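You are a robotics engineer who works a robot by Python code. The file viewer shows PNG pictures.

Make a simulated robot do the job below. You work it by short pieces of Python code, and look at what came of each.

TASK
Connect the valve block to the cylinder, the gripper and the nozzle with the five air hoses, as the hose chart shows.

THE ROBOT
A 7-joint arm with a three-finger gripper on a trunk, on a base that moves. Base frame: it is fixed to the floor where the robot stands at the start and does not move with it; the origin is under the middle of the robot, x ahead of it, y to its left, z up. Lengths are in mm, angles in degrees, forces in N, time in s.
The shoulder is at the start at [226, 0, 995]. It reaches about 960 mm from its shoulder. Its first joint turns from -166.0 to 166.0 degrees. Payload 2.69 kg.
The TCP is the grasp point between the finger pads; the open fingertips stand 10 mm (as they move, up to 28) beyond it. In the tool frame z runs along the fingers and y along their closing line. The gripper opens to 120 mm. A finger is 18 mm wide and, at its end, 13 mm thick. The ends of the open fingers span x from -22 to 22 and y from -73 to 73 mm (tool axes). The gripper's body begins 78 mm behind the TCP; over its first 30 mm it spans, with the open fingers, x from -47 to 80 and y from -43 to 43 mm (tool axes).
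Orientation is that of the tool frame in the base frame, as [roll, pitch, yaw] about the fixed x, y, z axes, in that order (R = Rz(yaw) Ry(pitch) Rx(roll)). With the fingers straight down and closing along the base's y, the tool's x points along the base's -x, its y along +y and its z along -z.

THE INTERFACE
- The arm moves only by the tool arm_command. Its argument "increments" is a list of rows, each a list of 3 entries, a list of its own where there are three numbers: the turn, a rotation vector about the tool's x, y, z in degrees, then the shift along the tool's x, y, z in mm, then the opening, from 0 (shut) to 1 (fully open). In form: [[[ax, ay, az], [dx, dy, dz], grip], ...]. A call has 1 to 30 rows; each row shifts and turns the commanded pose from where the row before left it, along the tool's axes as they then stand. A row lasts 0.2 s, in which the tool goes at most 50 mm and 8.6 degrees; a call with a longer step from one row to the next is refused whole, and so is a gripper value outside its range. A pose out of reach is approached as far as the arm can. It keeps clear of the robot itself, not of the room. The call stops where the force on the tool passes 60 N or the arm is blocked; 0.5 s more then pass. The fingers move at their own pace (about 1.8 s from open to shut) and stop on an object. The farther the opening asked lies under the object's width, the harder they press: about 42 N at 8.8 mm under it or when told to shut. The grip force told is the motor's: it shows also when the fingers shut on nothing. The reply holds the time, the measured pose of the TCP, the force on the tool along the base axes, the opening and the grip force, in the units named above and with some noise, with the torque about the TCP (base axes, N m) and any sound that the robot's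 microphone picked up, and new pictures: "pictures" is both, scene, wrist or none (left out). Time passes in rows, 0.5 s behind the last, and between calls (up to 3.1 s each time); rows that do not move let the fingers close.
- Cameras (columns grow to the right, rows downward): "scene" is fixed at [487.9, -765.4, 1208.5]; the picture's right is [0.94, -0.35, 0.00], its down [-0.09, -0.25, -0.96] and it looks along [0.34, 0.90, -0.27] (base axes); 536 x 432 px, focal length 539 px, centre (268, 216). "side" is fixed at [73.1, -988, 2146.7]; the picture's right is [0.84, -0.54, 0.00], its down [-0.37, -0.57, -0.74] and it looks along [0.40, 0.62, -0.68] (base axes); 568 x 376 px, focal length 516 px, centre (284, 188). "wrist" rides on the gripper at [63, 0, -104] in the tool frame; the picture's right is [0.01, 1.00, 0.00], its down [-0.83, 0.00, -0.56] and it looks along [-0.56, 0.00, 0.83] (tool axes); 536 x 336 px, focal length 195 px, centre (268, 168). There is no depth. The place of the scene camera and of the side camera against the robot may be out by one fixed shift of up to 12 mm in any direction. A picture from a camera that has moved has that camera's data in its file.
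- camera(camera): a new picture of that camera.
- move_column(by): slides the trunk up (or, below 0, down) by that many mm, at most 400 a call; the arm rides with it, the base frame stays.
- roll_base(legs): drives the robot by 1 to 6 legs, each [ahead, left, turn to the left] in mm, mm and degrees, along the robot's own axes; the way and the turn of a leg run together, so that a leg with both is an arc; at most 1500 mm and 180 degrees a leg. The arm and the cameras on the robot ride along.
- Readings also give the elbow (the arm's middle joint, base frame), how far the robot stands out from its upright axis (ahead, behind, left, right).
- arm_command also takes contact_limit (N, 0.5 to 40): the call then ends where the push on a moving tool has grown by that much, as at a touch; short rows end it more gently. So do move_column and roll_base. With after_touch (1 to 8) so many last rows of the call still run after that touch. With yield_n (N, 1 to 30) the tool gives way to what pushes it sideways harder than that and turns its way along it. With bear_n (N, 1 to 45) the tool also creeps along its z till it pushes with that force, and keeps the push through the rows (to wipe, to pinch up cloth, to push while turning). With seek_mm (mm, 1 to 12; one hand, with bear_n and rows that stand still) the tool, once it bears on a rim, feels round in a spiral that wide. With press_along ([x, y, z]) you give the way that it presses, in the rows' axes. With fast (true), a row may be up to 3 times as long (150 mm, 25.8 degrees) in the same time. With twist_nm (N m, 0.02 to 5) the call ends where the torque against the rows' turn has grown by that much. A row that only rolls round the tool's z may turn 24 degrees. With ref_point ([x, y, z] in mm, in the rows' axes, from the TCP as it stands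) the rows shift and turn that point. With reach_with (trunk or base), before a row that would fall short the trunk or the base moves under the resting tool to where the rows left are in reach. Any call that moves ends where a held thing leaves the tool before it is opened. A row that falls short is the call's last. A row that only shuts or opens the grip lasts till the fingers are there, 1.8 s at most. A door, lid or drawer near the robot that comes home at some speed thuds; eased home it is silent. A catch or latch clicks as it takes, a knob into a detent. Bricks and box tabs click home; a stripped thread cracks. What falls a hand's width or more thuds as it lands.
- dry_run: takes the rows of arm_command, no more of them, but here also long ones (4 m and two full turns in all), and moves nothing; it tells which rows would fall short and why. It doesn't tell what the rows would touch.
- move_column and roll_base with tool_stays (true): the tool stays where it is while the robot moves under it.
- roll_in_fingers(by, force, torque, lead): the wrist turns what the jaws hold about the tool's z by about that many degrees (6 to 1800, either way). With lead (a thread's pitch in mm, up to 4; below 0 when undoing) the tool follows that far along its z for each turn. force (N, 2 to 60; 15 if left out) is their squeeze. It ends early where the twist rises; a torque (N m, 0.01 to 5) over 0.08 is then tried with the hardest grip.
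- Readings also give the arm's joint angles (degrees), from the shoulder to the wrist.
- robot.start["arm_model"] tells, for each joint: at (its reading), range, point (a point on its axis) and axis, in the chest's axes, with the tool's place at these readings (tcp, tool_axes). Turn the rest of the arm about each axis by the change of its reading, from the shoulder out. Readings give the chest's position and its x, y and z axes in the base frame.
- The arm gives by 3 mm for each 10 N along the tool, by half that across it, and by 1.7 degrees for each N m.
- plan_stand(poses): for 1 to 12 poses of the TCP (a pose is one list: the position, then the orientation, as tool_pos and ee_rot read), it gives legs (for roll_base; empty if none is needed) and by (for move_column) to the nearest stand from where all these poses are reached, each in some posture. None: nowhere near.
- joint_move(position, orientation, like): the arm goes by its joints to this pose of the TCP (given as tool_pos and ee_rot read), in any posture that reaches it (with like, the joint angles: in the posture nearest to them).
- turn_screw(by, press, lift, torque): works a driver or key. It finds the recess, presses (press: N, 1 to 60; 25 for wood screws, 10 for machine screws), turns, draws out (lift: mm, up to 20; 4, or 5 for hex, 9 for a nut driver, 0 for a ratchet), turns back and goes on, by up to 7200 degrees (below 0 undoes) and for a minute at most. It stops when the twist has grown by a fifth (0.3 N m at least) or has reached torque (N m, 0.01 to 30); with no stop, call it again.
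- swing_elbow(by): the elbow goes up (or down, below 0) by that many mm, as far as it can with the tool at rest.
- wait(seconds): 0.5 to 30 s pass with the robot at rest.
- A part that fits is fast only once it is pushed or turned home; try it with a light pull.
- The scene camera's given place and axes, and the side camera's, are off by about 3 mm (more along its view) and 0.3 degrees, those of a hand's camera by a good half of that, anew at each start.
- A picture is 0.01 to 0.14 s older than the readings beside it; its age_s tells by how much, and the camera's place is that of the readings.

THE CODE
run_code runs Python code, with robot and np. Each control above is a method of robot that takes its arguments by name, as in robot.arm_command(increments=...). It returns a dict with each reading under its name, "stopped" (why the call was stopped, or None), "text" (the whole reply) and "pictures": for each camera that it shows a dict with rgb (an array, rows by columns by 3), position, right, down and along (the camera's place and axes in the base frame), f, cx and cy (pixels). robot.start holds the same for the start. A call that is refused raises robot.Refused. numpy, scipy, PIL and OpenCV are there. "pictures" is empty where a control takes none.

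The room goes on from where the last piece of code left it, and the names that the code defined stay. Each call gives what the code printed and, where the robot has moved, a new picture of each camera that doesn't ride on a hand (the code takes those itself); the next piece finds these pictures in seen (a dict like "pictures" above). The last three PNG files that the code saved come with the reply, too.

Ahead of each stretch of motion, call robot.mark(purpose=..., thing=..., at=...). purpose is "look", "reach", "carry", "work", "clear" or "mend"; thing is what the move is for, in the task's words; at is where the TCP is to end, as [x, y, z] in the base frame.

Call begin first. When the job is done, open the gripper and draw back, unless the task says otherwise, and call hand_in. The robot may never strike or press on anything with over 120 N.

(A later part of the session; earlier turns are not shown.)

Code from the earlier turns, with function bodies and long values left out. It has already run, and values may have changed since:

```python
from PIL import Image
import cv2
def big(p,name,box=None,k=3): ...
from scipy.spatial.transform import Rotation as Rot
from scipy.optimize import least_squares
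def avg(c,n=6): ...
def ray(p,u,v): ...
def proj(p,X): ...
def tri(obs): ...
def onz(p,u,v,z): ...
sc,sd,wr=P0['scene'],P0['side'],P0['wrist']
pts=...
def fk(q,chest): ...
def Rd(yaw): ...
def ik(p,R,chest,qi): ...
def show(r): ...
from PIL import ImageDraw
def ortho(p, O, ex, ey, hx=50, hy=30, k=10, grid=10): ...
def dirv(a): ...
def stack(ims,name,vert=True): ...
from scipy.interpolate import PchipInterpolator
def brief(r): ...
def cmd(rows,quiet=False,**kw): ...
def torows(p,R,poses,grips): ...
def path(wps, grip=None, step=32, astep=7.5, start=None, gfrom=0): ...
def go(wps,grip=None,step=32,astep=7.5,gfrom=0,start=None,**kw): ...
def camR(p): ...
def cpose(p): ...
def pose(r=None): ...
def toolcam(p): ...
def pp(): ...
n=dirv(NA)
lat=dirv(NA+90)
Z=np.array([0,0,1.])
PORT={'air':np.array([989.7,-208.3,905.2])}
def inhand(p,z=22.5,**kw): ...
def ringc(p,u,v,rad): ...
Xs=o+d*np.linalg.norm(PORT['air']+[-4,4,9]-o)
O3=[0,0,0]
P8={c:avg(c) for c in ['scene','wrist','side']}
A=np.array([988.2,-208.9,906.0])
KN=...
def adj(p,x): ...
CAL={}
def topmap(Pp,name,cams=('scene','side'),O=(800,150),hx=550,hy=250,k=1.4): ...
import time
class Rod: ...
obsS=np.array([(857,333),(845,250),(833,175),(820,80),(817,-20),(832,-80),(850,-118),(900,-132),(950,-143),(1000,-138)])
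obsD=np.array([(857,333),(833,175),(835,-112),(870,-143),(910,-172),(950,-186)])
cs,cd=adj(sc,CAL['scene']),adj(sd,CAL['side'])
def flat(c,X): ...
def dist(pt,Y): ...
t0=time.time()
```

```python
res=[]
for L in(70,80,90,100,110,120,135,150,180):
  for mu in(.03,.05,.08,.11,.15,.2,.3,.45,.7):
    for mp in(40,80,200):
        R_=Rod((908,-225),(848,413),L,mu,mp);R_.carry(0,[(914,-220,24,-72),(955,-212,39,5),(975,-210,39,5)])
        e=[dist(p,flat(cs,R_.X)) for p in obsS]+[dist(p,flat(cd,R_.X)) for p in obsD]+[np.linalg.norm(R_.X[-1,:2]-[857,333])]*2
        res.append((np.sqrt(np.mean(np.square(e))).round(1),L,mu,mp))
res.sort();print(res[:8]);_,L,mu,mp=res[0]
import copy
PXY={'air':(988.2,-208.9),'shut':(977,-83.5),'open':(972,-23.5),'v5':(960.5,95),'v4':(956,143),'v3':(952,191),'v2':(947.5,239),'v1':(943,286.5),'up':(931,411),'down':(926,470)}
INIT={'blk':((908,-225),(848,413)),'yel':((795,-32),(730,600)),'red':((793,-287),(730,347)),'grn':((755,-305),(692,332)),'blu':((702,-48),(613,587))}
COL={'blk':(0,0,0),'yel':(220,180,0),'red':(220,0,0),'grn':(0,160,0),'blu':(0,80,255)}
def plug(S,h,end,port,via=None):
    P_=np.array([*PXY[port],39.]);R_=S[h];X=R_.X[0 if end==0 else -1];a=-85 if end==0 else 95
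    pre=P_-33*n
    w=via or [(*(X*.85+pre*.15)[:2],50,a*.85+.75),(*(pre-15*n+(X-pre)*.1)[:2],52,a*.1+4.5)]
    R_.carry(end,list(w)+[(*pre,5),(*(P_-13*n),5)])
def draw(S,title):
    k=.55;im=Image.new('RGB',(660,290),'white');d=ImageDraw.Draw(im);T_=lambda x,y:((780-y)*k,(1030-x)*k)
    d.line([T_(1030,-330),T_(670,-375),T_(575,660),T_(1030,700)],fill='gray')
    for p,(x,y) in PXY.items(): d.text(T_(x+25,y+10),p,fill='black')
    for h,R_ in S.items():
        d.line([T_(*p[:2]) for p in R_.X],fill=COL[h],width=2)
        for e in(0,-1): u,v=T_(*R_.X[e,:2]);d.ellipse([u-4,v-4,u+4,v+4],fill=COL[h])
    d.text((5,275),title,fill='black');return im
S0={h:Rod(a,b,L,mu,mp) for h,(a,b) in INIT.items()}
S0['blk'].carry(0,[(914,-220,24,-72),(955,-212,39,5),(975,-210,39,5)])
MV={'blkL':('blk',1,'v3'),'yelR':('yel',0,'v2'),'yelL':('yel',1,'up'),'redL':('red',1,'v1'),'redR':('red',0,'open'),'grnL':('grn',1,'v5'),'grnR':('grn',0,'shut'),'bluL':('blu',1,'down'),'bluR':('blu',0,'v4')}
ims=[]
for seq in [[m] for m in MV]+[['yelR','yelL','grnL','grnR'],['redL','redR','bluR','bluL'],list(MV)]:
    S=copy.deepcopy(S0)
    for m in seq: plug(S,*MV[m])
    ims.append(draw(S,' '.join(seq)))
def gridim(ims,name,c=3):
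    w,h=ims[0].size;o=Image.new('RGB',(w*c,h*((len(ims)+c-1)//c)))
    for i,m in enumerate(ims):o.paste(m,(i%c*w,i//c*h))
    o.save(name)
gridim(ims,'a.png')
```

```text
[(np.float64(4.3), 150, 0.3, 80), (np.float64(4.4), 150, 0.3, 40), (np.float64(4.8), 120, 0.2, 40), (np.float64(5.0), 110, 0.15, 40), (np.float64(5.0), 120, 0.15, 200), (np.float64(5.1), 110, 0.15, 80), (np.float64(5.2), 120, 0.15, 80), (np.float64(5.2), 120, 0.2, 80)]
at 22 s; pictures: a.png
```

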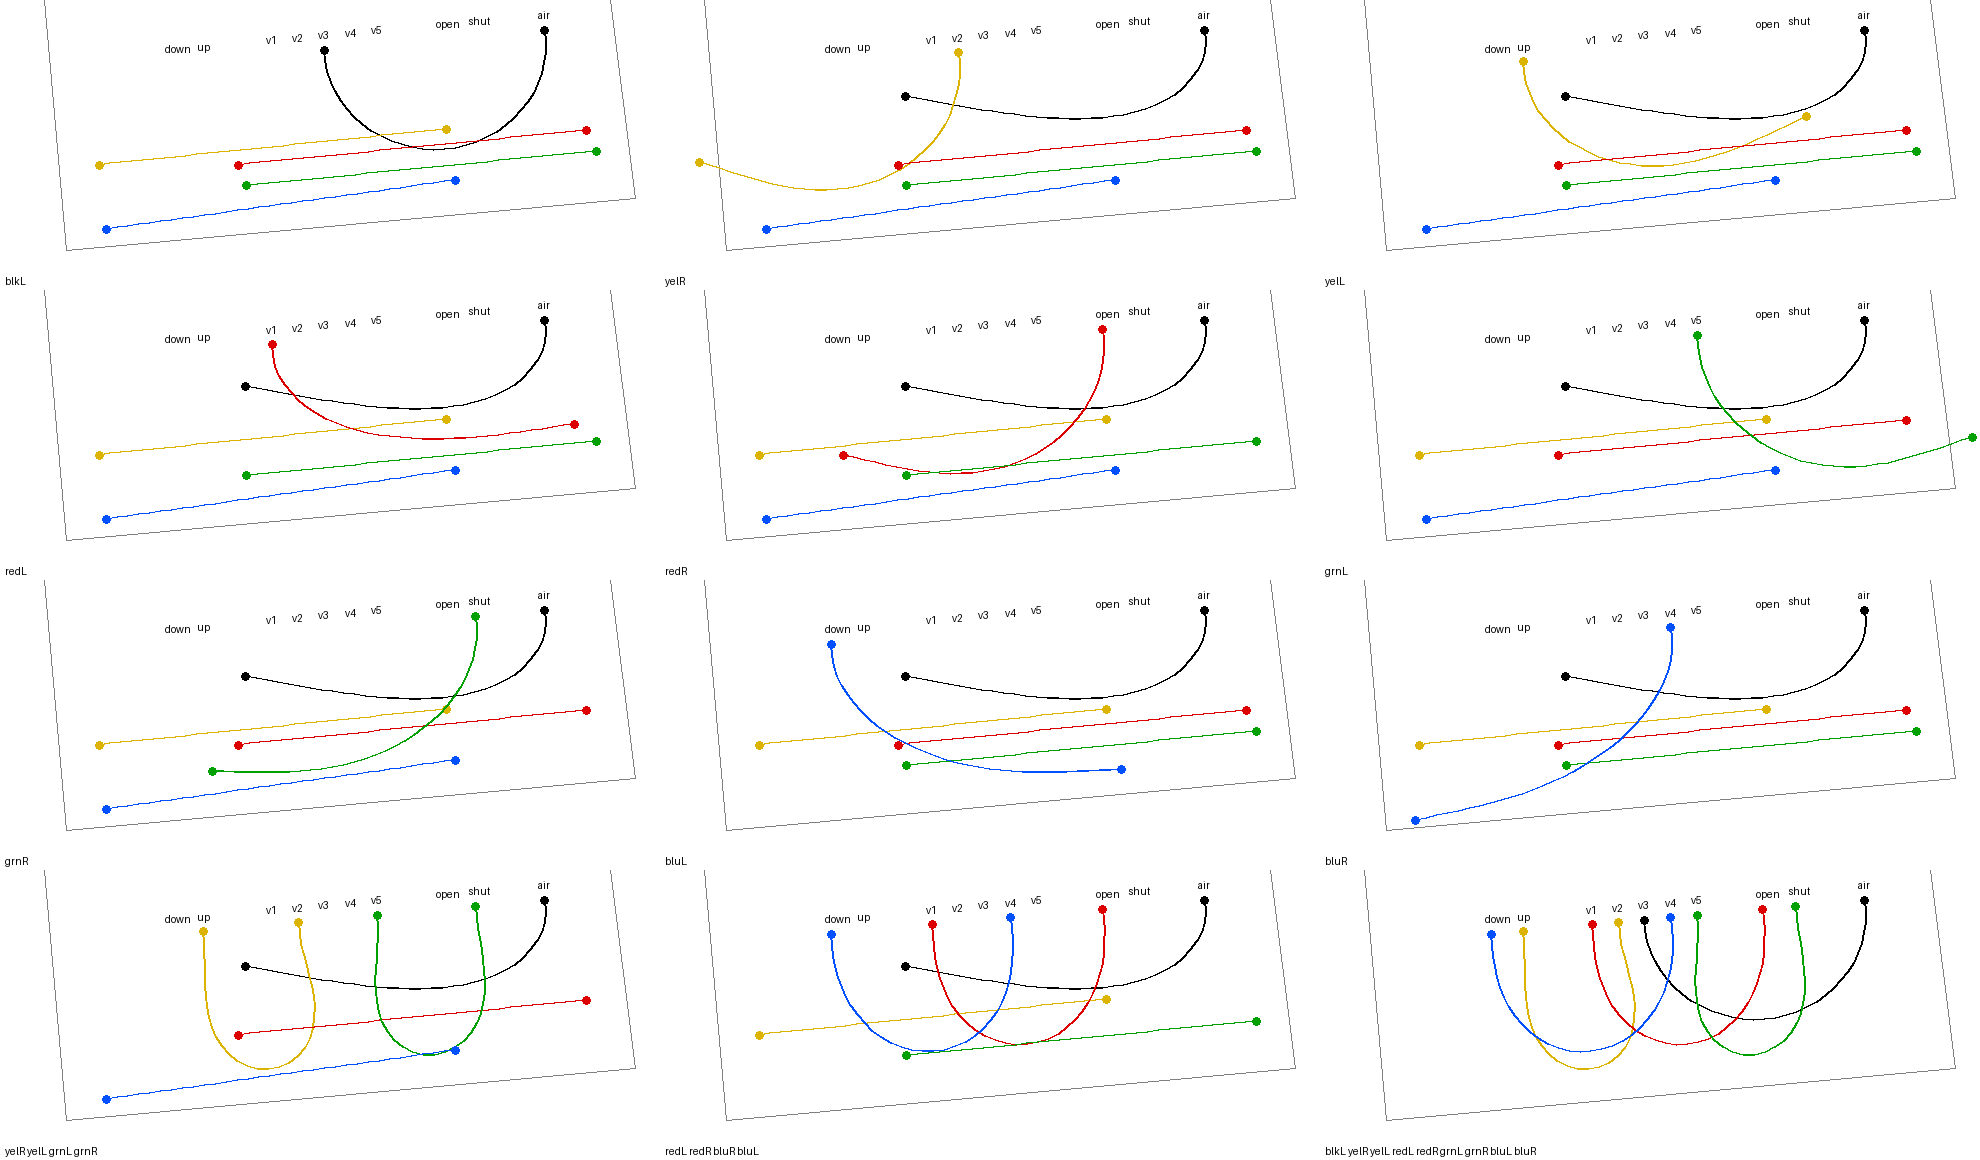

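```python
import scipy.sparse as sp, os
from scipy.sparse.linalg import spsolve
from scipy.spatial import cKDTree
print(os.cpu_count())
HN=['blk','yel','red','grn','blu']
class World:
    def __init__(s,S,L,mu,mp):
        s.N=N=33;s.X=np.concatenate([S[h].X for h in HN]);s.h=20.;s.mu=mu
        rad=np.full(N,2.8);rad[[0,-1]]=6.5;s.rad=np.tile(rad,5);s.X[:,2]+=s.rad
        D=np.diff(np.eye(N),2,axis=0);s.K=sp.kron(sp.eye(5),sp.kron(sp.csr_matrix(D.T@D*L**3/s.h**3),sp.eye(3))).tocsr()
        w=np.full(N,s.h);w[[0,-1]]=mp;s.w=np.tile(w,5);s.fix={}
        s.seg=np.array([i for i in range(5*N) if i%N!=N-1])
        for hi,h in enumerate(HN):
            for k,p in S[h].fix.items(): s.fix[hi*N+k]=p+[0,0,6.5]
    def step(s,its=5):
        X0=s.X.copy();X=s.X.copy();M=len(X);a=s.seg;kc=200.
        pr=cKDTree((X[a]+X[a+1])/2).query_pairs(26,output_type='ndarray');i=a[pr[:,0]];j=a[pr[:,1]];m=i//s.N!=j//s.N;i=i[m];j=j[m]
        dot=lambda p,q:(p*q).sum(1)
        def jac(idx,coef,vec):
            m=len(vec);rows=np.repeat(np.arange(m),idx.shape[1]*3);cols=(idx[:,:,None]*3+np.arange(3)).ravel()
            return sp.csr_matrix(((coef[:,:,None]*vec[:,None,:]).ravel(),(rows,cols)),shape=(m,3*M))
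        for it in range(its):
            g=(s.K@X.ravel()).reshape(M,3);g[:,2]+=s.w
            d=X[a+1]-X[a];l=np.linalg.norm(d,axis=1);J=jac(np.c_[a,a+1],np.tile([-1.,1],(len(a),1)),d/l[:,None])
            g+=(J.T@(3000*(l-s.h))).reshape(M,3);H=s.K+3000*(J.T@J)
            if len(i):
                d1=X[i+1]-X[i];d2=X[j+1]-X[j];r_=X[i]-X[j];A_,E,B,C_,F=dot(d1,d1),dot(d2,d2),dot(d1,d2),dot(d1,r_),dot(d2,r_)
                u=np.clip((B*F-C_*E)/(A_*E-B*B+1e-6),0,1);v=np.clip((B*u+F)/E,0,1);u=np.clip((B*v-C_)/A_,0,1)
                e=r_+d1*u[:,None]-d2*v[:,None];dd=np.linalg.norm(e,axis=1)+1e-9
                gap=dd-(s.rad[i]*(1-u)+s.rad[i+1]*u+s.rad[j]*(1-v)+s.rad[j+1]*v);m=gap<0
                if m.any():
                    J=jac(np.c_[i,i+1,j,j+1][m],np.c_[1-u,u,v-1,-v][m],(e/dd[:,None])[m]);g+=(J.T@(100*gap[m])).reshape(M,3);H=H+100*(J.T@J)
            dg=np.full((M,3),0.3);g+=0.02*(X-X0)
            pen=np.clip(s.rad-X[:,2],0,None);g[:,2]-=kc*pen;dg[:,2]+=kc*(pen>0)+3
            dx=(X-X0)[:,:2];wf=s.mu*np.minimum(kc*pen,s.w+100)/np.sqrt((dx**2).sum(1)+.01);g[:,:2]+=wf[:,None]*dx;dg[:,:2]+=wf[:,None]
            for k,p in s.fix.items(): g[k]+=1e5*(X[k]-p);dg[k]+=1e5
            X-=np.clip(spsolve((H+sp.diags(dg.ravel())).tocsc(),g.ravel()).reshape(M,3),-2,2)
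        s.X=X
    def ends(s,m):
        h,e,_=MV[m];b=HN.index(h)*s.N;return (b,b+1) if e==0 else (b+s.N-1,b+s.N-2)
    def carry(s,m,wps):
        i,j=s.ends(m);d=s.X[i]-s.X[j];W=np.array([[*s.X[i],np.degrees(np.arctan2(d[1],d[0]))]]+[list(w) for w in wps],float)
        u=np.r_[0,np.cumsum(np.linalg.norm(np.diff(W,axis=0)*[1,1,1,2],axis=1))]
        for x in PchipInterpolator(u,W)(np.linspace(0,u[-1],int(u[-1]/2))):
            s.fix[i]=x[:3];s.fix[j]=x[:3]-s.h*dirv(x[3]);s.step()
        for k in range(5): s.step()
    def plug(s,m,back=15,hgt=55):
        P_=np.array([*PXY[MV[m][2]],45.]);i,j=s.ends(m);X=s.X[i];d=X-s.X[j];a=np.degrees(np.arctan2(d[1],d[0]));pre=P_-33*n
        s.carry(m,[(*(X*.85+pre*.15)[:2],hgt,a*.9+.5),(*(pre-back*n)[:2],max(hgt*.8,50),5),(*pre,5),(*(P_-13*n),5)])
    def clear(s,m):
        i,j=s.ends(m);d=(s.X[i]-s.X[j])[:2];d/=np.linalg.norm(d);a=s.seg[s.seg//s.N!=i//s.N]
        Q=np.concatenate([s.X[a]*(1-t)+s.X[a+1]*t for t in(0,.25,.5,.75)])[:,:2]-s.X[i,:2];al=Q@d;la=Q@[-d[1],d[0]];k=(al>-35)&(al<13)
        return [int(min([99]+list(abs(la[k&(sg*la>0)])))) for sg in(1,-1)]
    def img(s,t):
        class O_:pass
        S={}
        for hi,h in enumerate(HN): S[h]=O_();S[h].X=s.X[hi*33:hi*33+33]
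        return draw(S,t)
t0=time.time();ims=[]
for back in(10,40,70):
    W=World(S0,135,.22,70);row=[]
    for m,b,hg in[('blkL',back,45),('yelL',15,50),('redL',15,75),('yelR',15,75)]:
        c=W.clear(m);W.plug(m,b,hg);row.append(W.img(f'{m} back {b} had {c} yelR {W.clear("yelR")}'))
    ims.append(row)
gridim([r_[i] for i in range(4) for r_ in ims],'a.png');print(time.time()-t0)
```

```text
2
21.408519983291626
at 22 s; pictures: a.png
```

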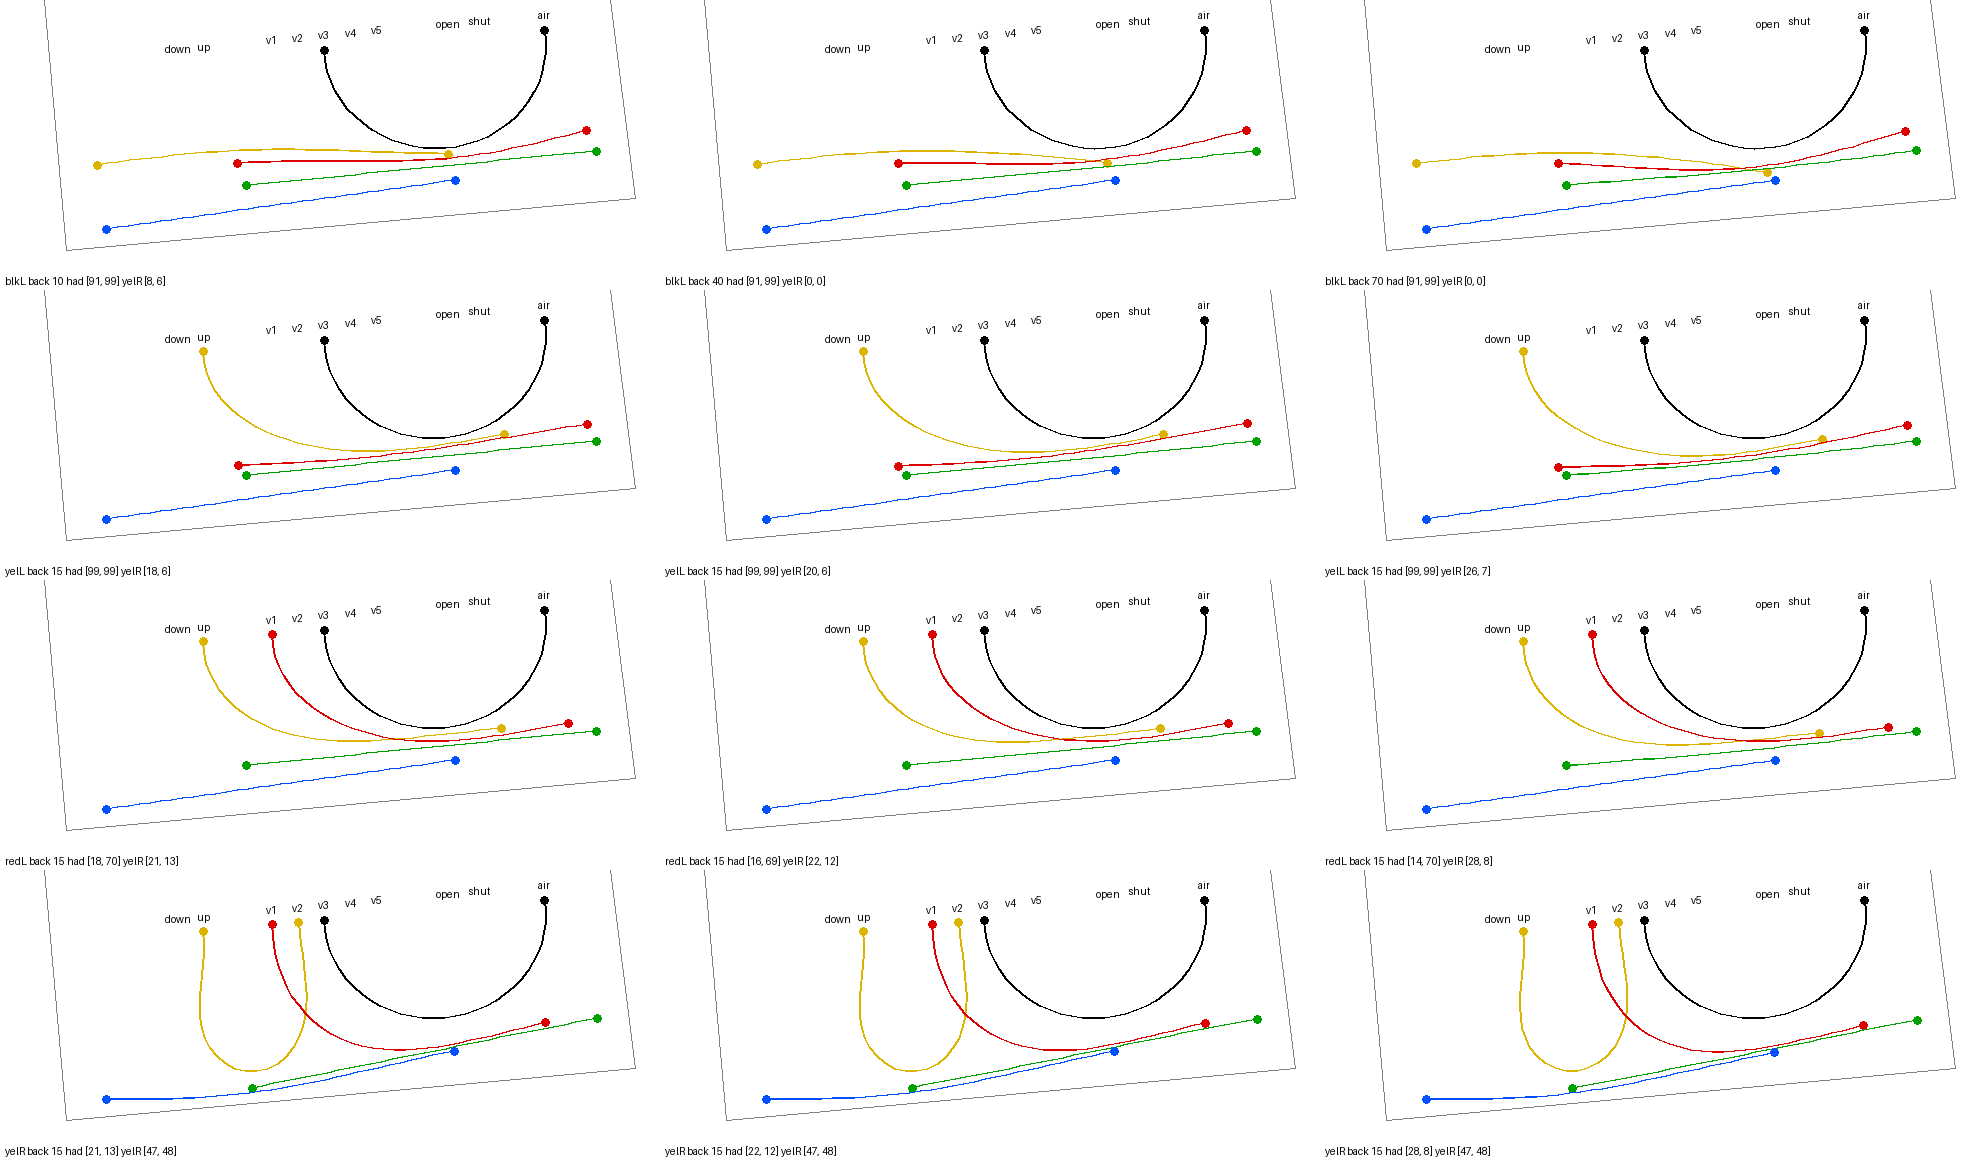

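```python
def portclear(W,m):
    i,j=W.ends(m);a=W.seg[W.seg//W.N!=i//W.N];Q=np.concatenate([W.X[a]*(1-t)+W.X[a+1]*t for t in(0,.5)])-[*PXY[MV[m][2]],45]
    k=(Q@n>-80);return min([99]+list(abs(Q[k]@lat)))
def offb(W):
    c=0
    for m in MV:
        i,_=W.ends(m)
        if i in W.fix: continue
        d=W.X[i]-A;c+=max(0,-325-d@n)+max(0,d@lat-860)+max(0,-150-d@lat)*.3
    return c
def ener(W):
    X=W.X.reshape(5,33,3);return (np.diff(X,2,axis=1)**2).sum((1,2))
def expand(st,m,hg):
    sc_,seq,W=st;c=W.clear(m);pc=portclear(W,m)
    cost=sum(max(0,25-x) for x in c)+max(0,36-pc)*2
    W=copy.deepcopy(W);W.plug(m,12,hg)
    return (sc_+cost+offb(W)*.5,seq+[(m,hg,c,int(pc))],W)
def heur(st):
    sc_,seq,W=st;done={x[0] for x in seq}
    return sc_+0.4*sum(sum(max(0,25-x) for x in W.clear(m)) for m in MV if m not in done)
def search(W0,done0=(),width=10,hs=(55,130)):
    beam=[(0,[(d,0,0,0) for d in done0],W0)]
    for lev in range(9-len(done0)):
        nx=[]
        for st in beam:
            done={x[0] for x in st[1]};ms=[m for m in MV if m not in done];ok=[m for m in ms if min(st[2].clear(m))>=12]
            for m in ok or ms:
                for hg in hs:
                    nx.append(expand(st,m,hg));yield None
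        nx.sort(key=heur);beam=[];cnt={}
        for st in nx:
            k=frozenset(x[0] for x in st[1])
            if cnt.get(k,0)<(1 if lev<7-len(done0) else 6): cnt[k]=cnt.get(k,0)+1;beam.append(st)
        beam=beam[:width];yield beam
gen=search(World(S0,135,.22,70));BE=[]
def runfor(T_):
    t0=time.time()
    for b in gen:
        if b: BE.append(b);print(len(BE),round(heur(b[0])),b[0][1])
        if time.time()-t0>T_:break
runfor(100)
```

```text
1 6 [('redL', 55, [39, 25], 99)]
at 22 s; pictures: none, as the robot has not moved
```

```python
runfor(270)
```

```text
2 5 [('yelL', 55, [99, 99], 99), ('grnR', 55, [40, 99], 99)]
at 22 s; pictures: none, as the robot has not moved
```

```python
runfor(270)
```

```text
3 4 [('yelL', 55, [99, 99], 99), ('grnR', 55, [40, 99], 99), ('redL', 55, [34, 65], 99)]
at 22 s; pictures: none, as the robot has not moved
```

```python
runfor(270)
```

```text
4 3 [('yelL', 55, [99, 99], 99), ('grnR', 55, [40, 99], 99), ('redL', 55, [34, 65], 99), ('bluL', 130, [99, 99], 59)]
at 22 s; pictures: none, as the robot has not moved
```

```python
runfor(270)
```

```text
5 0 [('yelL', 55, [99, 99], 99), ('grnR', 55, [40, 99], 99), ('redL', 55, [34, 65], 99), ('bluL', 130, [99, 99], 59), ('redR', 130, [99, 99], 54)]
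at 22 s; pictures: none, as the robot has not moved
```

```python
runfor(270)
```

```text
6 0 [('yelL', 55, [99, 99], 99), ('grnR', 55, [40, 99], 99), ('redL', 55, [34, 65], 99), ('bluL', 130, [99, 99], 59), ('redR', 130, [99, 99], 54), ('blkL', 55, [42, 28], 93)]
7 0 [('yelL', 55, [99, 99], 99), ('grnR', 55, [40, 99], 99), ('redL', 55, [34, 65], 99), ('bluL', 130, [99, 99], 59), ('redR', 130, [99, 99], 54), ('blkL', 55, [42, 28], 93), ('bluR', 55, [55, 99], 40)]
at 22 s; pictures: none, as the robot has not moved
```

```python
runfor(220)
for st in BE[-1]: print(round(heur(st)),ener(st[2]).round(),st[1])
def play(W,seq,name):
    W=copy.deepcopy(W);ims=[]
    for m,hg,*_ in seq:
        c=W.clear(m);pc=portclear(W,m);W.plug(m,12,hg);ims.append(W.img(f'{m} h{hg} had {c} port {pc:.0f}'))
    gridim(ims,name)
play(World(S0,135,.22,70),BE[-1][0][1],'a.png')
```

```text
8 0 [('yelL', 55, [99, 99], 99), ('grnR', 55, [40, 99], 99), ('redL', 55, [34, 65], 99), ('bluL', 130, [99, 99], 59), ('redR', 130, [99, 99], 54), ('blkL', 55, [42, 28], 93), ('bluR', 55, [55, 99], 40), ('yelR', 130, [64, 99], 45)]
9 0 [('yelL', 55, [99, 99], 99), ('grnR', 55, [40, 99], 99), ('redL', 55, [34, 65], 99), ('bluL', 130, [99, 99], 59), ('redR', 130, [99, 99], 54), ('blkL', 55, [42, 28], 93), ('bluR', 55, [55, 99], 40), ('yelR', 130, [64, 99], 45), ('grnL', 55, [99, 29], 48)]
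0 [147. 261. 162. 260. 150.] [('yelL', 55, [99, 99], 99), ('grnR', 55, [40, 99], 99), ('redL', 55, [34, 65], 99), ('bluL', 130, [99, 99], 59), ('redR', 130, [99, 99], 54), ('blkL', 55, [42, 28], 93), ('bluR', 55, [55, 99], 40), ('yelR', 130, [64, 99], 45), ('grnL', 55, [99, 29], 48)]
0 [147. 261. 163. 258. 150.] [('yelL', 55, [99, 99], 99), ('grnR', 55, [40, 99], 99), ('redL', 55, [34, 65], 99), ('bluL', 130, [99, 99], 59), ('redR', 130, [99, 99], 54), ('blkL', 55, [42, 28], 93), ('bluR', 55, [55, 99], 40), ('yelR', 130, [64, 99], 45), ('grnL', 130, [99, 29], 48)]
0 [147. 264. 162. 257. 151.] [('yelL', 55, [99, 99], 99), ('grnR', 55, [40, 99], 99), ('redL', 55, [34, 65], 99), ('bluL', 130, [99, 99], 59), ('redR', 130, [99, 99], 54), ('blkL', 55, [42, 28], 93), ('bluR', 55, [55, 99], 40), ('grnL', 130, [99, 93], 48), ('yelR', 55, [43, 99], 45)]
0 [147. 262. 162. 257. 151.] [('yelL', 55, [99, 99], 99), ('grnR', 55, [40, 99], 99), ('redL', 55, [34, 65], 99), ('bluL', 130, [99, 99], 59), ('redR', 130, [99, 99], 54), ('blkL', 55, [42, 28], 93), ('bluR', 55, [55, 99], 40), ('grnL', 130, [99, 93], 48), ('yelR', 130, [43, 99], 45)]
0 [183. 348. 162. 260. 157.] [('yelL', 55, [99, 99], 99), ('grnR', 55, [40, 99], 99), ('redL', 55, [34, 65], 99), ('bluL', 130, [99, 99], 59), ('redR', 130, [99, 99], 54), ('bluR', 55, [47, 99], 99), ('yelR', 130, [76, 99], 45), ('blkL', 55, [78, 45], 45), ('grnL', 55, [99, 56], 48)]
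0 [183. 348. 162. 258. 157.] [('yelL', 55, [99, 99], 99), ('grnR', 55, [40, 99], 99), ('redL', 55, [34, 65], 99), ('bluL', 130, [99, 99], 59), ('redR', 130, [99, 99], 54), ('bluR', 55, [47, 99], 99), ('yelR', 130, [76, 99], 45), ('blkL', 55, [78, 45], 45), ('grnL', 130, [99, 56], 48)]
at 22 s; pictures: a.png
```

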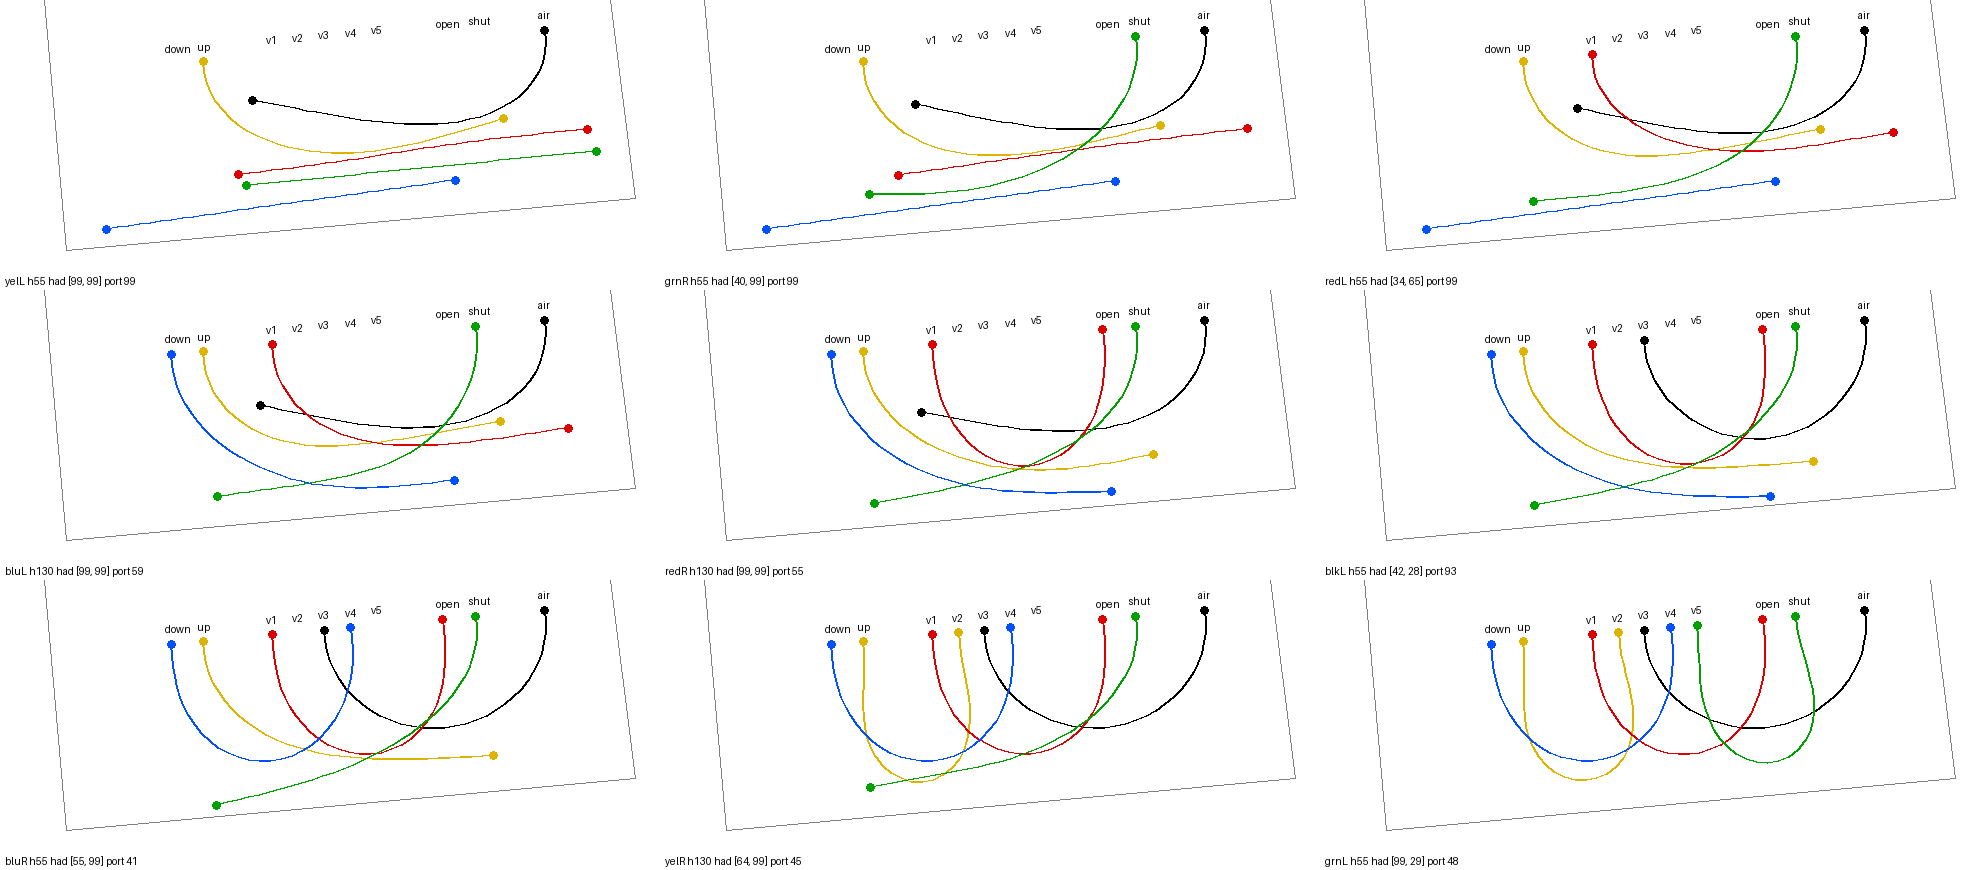

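```python
_step=World.step
def step2(s,its=4):
    _step(s,its)
    a=s.seg;X=s.X;pr=cKDTree((X[a]+X[a+1])/2).query_pairs(22,output_type='ndarray');i=a[pr[:,0]];j=a[pr[:,1]];m=i//s.N!=j//s.N;i=i[m];j=j[m]
    if len(i):
        dot=lambda p,q:(p*q).sum(1)
        d1=X[i+1]-X[i];d2=X[j+1]-X[j];r_=X[i]-X[j];A_,E,B,C_,F=dot(d1,d1),dot(d2,d2),dot(d1,d2),dot(d1,r_),dot(d2,r_)
        u=np.clip((B*F-C_*E)/(A_*E-B*B+1e-6),0,1);v=np.clip((B*u+F)/E,0,1);u=np.clip((B*v-C_)/A_,0,1)
        s.dmin=min(getattr(s,'dmin',9),np.linalg.norm(r_+d1*u[:,None]-d2*v[:,None],axis=1).min())
World.step=step2
def expand(st,m,hg):
    sc_,seq,W=st;c=W.clear(m);pc=portclear(W,m)
    cost=sum(max(0,25-x) for x in c)+max(0,36-pc)*2
    W=copy.deepcopy(W);W.dmin=9;W.plug(m,12,hg)
    return (sc_+cost+offb(W)*.5+(25 if W.dmin<1.5 else 0),seq+[(m,hg,c,round(float(W.dmin),1))],W)
def search(W0,done0=(),width=10,hs=(55,130)):
    beam=[(0,[(d,0,0,0) for d in done0],W0)]
    for lev in range(9-len(done0)):
        nx=[]
        for st in beam:
            done={x[0] for x in st[1]};ms=[m for m in MV if m not in done and ('blkL' in done or m not in('redL','yelR','bluR','grnL'))];ok=[m for m in ms if min(st[2].clear(m))>=7]
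            for m in ok or ms:
                for hg in hs:
                    nx.append(expand(st,m,hg));yield None
        nx.sort(key=heur);beam=[];cnt={}
        for st in nx:
            k=frozenset(x[0] for x in st[1])
            if cnt.get(k,0)<(1 if lev<7-len(done0) else 6): cnt[k]=cnt.get(k,0)+1;beam.append(st)
        beam=beam[:width];yield beam
gen=search(World(S0,135,.25,70),width=14);BE=[]
runfor(280)
```

```text
1 7 [('yelL', 55, [99, 99], 5.3)]
2 4 [('yelL', 55, [99, 99], 5.3), ('grnR', 55, [39, 99], 4.8)]
at 22 s; pictures: none, as the robot has not moved
```

```python
runfor(280)
```

```text
3 4 [('yelL', 55, [99, 99], 5.3), ('grnR', 55, [39, 99], 4.8), ('redR', 130, [99, 99], 3.7)]
4 4 [('blkL', 130, [91, 99], 4.7), ('yelL', 130, [99, 99], 5.2), ('grnR', 130, [33, 99], 4.6), ('redR', 130, [99, 99], 3.9)]
at 22 s; pictures: none, as the robot has not moved
```

```python
runfor(280)
```

```text
5 0 [('blkL', 130, [91, 99], 4.7), ('yelL', 130, [99, 99], 5.2), ('grnR', 130, [33, 99], 4.6), ('redR', 130, [99, 99], 3.9), ('bluL', 55, [99, 99], 4.1)]
at 22 s; pictures: none, as the robot has not moved
```

```python
runfor(280)
```

```text
6 0 [('blkL', 130, [91, 99], 4.7), ('yelL', 130, [99, 99], 5.2), ('grnR', 130, [33, 99], 4.6), ('redR', 130, [99, 99], 3.9), ('bluL', 55, [99, 99], 4.1), ('redL', 55, [99, 63], 2.7)]
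at 22 s; pictures: none, as the robot has not moved
```

```python
runfor(280)
```

```text
7 0 [('blkL', 130, [91, 99], 4.7), ('yelL', 130, [99, 99], 5.2), ('grnR', 130, [33, 99], 4.6), ('redR', 130, [99, 99], 3.9), ('bluL', 55, [99, 99], 4.1), ('redL', 55, [99, 63], 2.7), ('bluR', 55, [50, 99], 2.5)]
8 0 [('blkL', 130, [91, 99], 4.7), ('yelL', 130, [99, 99], 5.2), ('grnR', 130, [33, 99], 4.6), ('redR', 130, [99, 99], 3.9), ('bluL', 55, [99, 99], 4.1), ('redL', 55, [99, 63], 2.7), ('bluR', 55, [50, 99], 2.5), ('yelR', 130, [36, 99], 2.6)]
9 0 [('blkL', 130, [91, 99], 4.7), ('yelL', 130, [99, 99], 5.2), ('grnR', 130, [33, 99], 4.6), ('redR', 130, [99, 99], 3.9), ('bluL', 55, [99, 99], 4.1), ('redL', 55, [99, 63], 2.7), ('bluR', 55, [50, 99], 2.5), ('yelR', 130, [36, 99], 2.6), ('grnL', 55, [99, 65], 2.4)]
at 22 s; pictures: none, as the robot has not moved
```

```python
runfor(250)
for st in BE[-1]: print(round(heur(st)),ener(st[2]).round(),st[1])
play(World(S0,135,.25,70),BE[-1][0][1],'a.png')
```

```text
0 [149. 260. 158. 262. 154.] [('blkL', 130, [91, 99], 4.7), ('yelL', 130, [99, 99], 5.2), ('grnR', 130, [33, 99], 4.6), ('redR', 130, [99, 99], 3.9), ('bluL', 55, [99, 99], 4.1), ('redL', 55, [99, 63], 2.7), ('bluR', 55, [50, 99], 2.5), ('yelR', 130, [36, 99], 2.6), ('grnL', 55, [99, 65], 2.4)]
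0 [149. 264. 159. 258. 155.] [('blkL', 130, [91, 99], 4.7), ('yelL', 130, [99, 99], 5.2), ('grnR', 130, [33, 99], 4.6), ('redR', 130, [99, 99], 3.9), ('bluL', 55, [99, 99], 4.1), ('redL', 55, [99, 63], 2.7), ('bluR', 55, [50, 99], 2.5), ('grnL', 130, [99, 96], 2.2), ('yelR', 55, [46, 99], 2.6)]
0 [149. 261. 158. 258. 154.] [('blkL', 130, [91, 99], 4.7), ('yelL', 130, [99, 99], 5.2), ('grnR', 130, [33, 99], 4.6), ('redR', 130, [99, 99], 3.9), ('bluL', 55, [99, 99], 4.1), ('redL', 55, [99, 63], 2.7), ('bluR', 55, [50, 99], 2.5), ('grnL', 130, [99, 96], 2.2), ('yelR', 130, [46, 99], 2.7)]
0 [149. 260. 158. 257. 154.] [('blkL', 130, [91, 99], 4.7), ('yelL', 130, [99, 99], 5.2), ('grnR', 130, [33, 99], 4.6), ('redR', 130, [99, 99], 3.9), ('bluL', 55, [99, 99], 4.1), ('bluR', 130, [52, 99], 4.3), ('grnL', 130, [99, 38], 3.0), ('yelR', 130, [49, 99], 3.0), ('redL', 55, [99, 99], 3.4)]
0 [149. 261. 158. 257. 154.] [('blkL', 130, [91, 99], 4.7), ('yelL', 130, [99, 99], 5.2), ('grnR', 130, [33, 99], 4.6), ('redR', 130, [99, 99], 3.9), ('bluL', 55, [99, 99], 4.1), ('bluR', 130, [52, 99], 4.3), ('grnL', 130, [99, 38], 3.0), ('yelR', 130, [49, 99], 3.0), ('redL', 130, [99, 99], 2.8)]
0 [149. 264. 159. 257. 155.] [('blkL', 130, [91, 99], 4.7), ('yelL', 130, [99, 99], 5.2), ('grnR', 130, [33, 99], 4.6), ('redR', 130, [99, 99], 3.9), ('bluL', 55, [99, 99], 4.1), ('bluR', 130, [52, 99], 4.3), ('grnL', 130, [99, 38], 3.0), ('redL', 55, [99, 72], 3.5), ('yelR', 55, [65, 99], 2.7)]
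at 22 s; pictures: a.png
```

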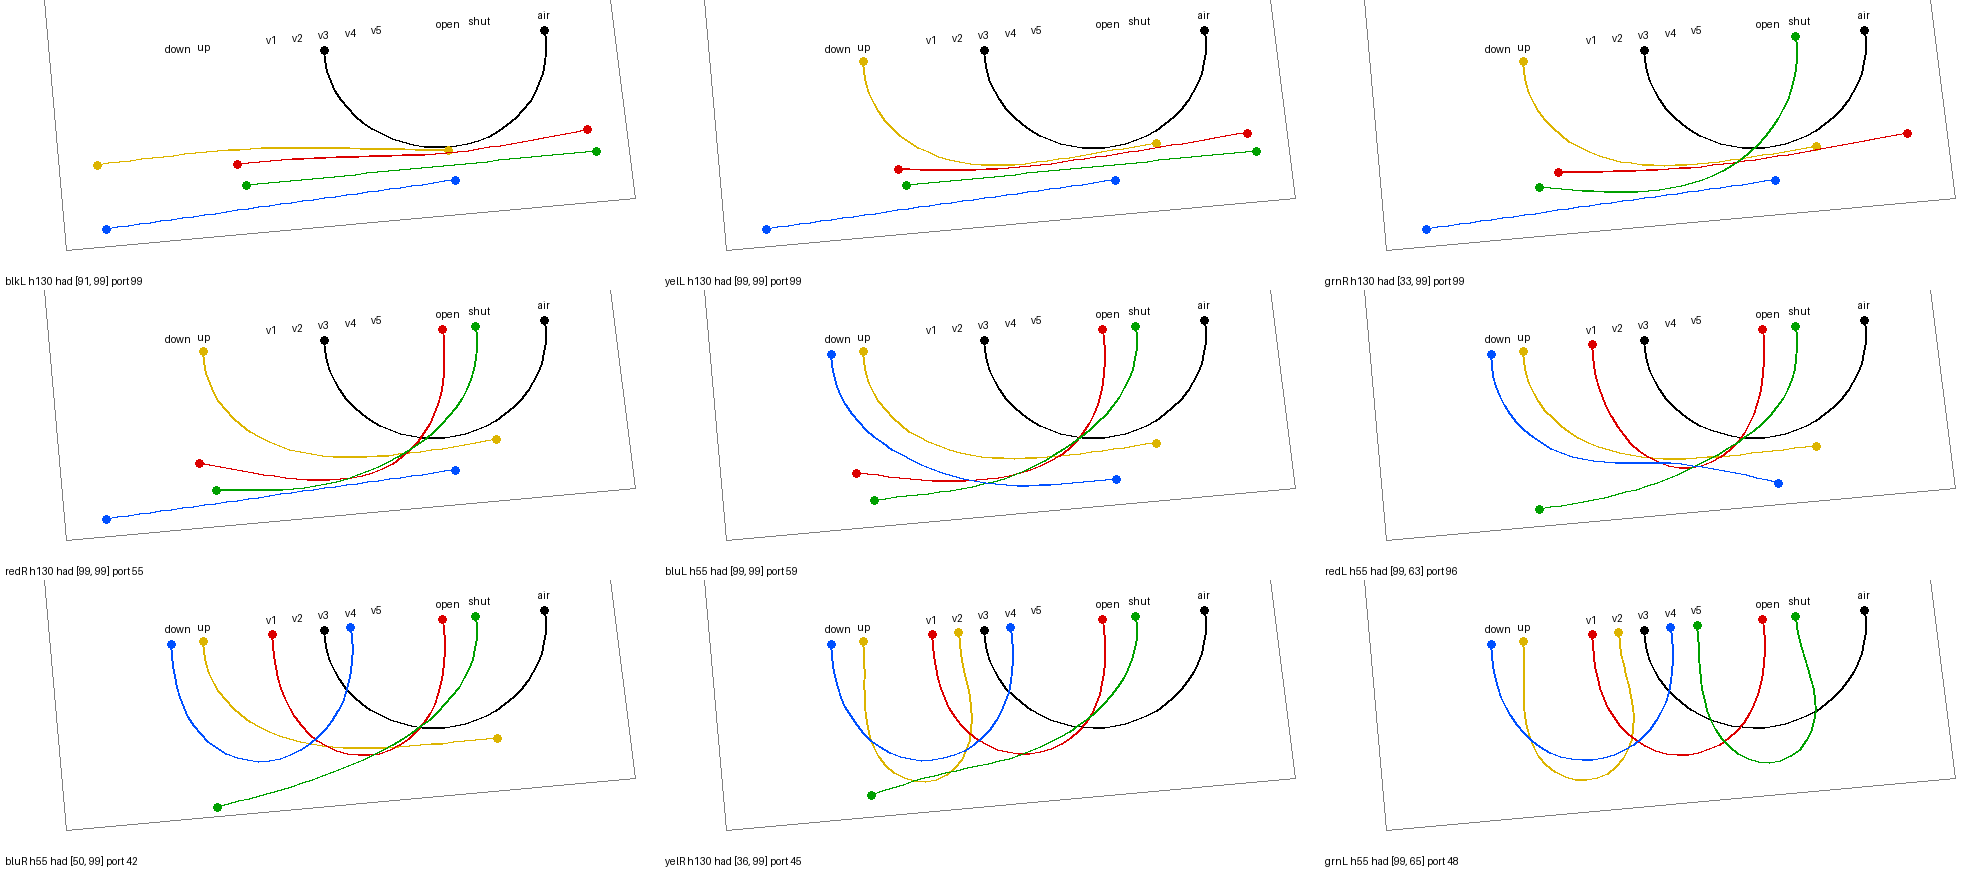

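```python
r=cmd([[O3,[1.0,0,0],0],[O3,O3,0]])
GO=25/120
robot.mark(purpose='clear',thing='black hose plug in nozzle AIR',at=[945,-210,975])
r=cmd([[O3,O3,GO]])
C=np.array([857,333,868.]);yw=261
robot.mark(purpose='reach',thing='black hose, left plug',at=[*(C+11*dirv(yw))[:2],891])
t,R=pose()
r=go([(t-14*n+35*Z,185),((895,-110,985),198),((860,260,975),252),((*(C+11*dirv(yw))[:2],932),yw)],step=42);pp()
Pa={c:avg(c) for c in ['scene','wrist']}
big(Pa['wrist'],'a.png');stack([ortho(Pa['wrist'],C,-dirv(yw),-dirv(yw+90))],'b.png');big(Pa['scene'],'c.png',(400,235,500,325),8)
```

```text
t 22.5 [963.8, -211.7, 927.7] [179.9, 0.5, -175.0] F [6.3, -0.7, 0.5] M [0.01, -0.15, -0.05] open 14.0 41.7 q [63, 101, -78, 64, 95, -104, -3] ["joints allow a turn about the tool's z of: [170.0, -160.0]"]
t 23.5 [963.8, -211.8, 927.6] [179.9, 0.6, -175.0] F [1.0, -0.4, 0.0] M [0.02, 0.01, -0.02] open 25.3 0.1 q [63, 100, -78, 64, 95, -104, -3] ['mean force: [0.37, 0.13, 0.25]', "joints allow a turn about the tool's z of: [170.0, -160.0]"]
t 27.3 [852.3, 319.8, 929.8] [179.7, -0.4, -98.9] F [-0.3, 0.2, 0.4] M [-0.02, -0.01, 0.0] open 25.3 0.1 q [28, 106, -78, 102, 109, -99, -3] ["joints allow a turn about the tool's z of: [180.0, -170.0]"]
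cam-pose [850.9  320.58 931.69] [179.58  -0.39 -98.79]
at 27 s; pictures: scene, side, a.png, b.png, c.png
```

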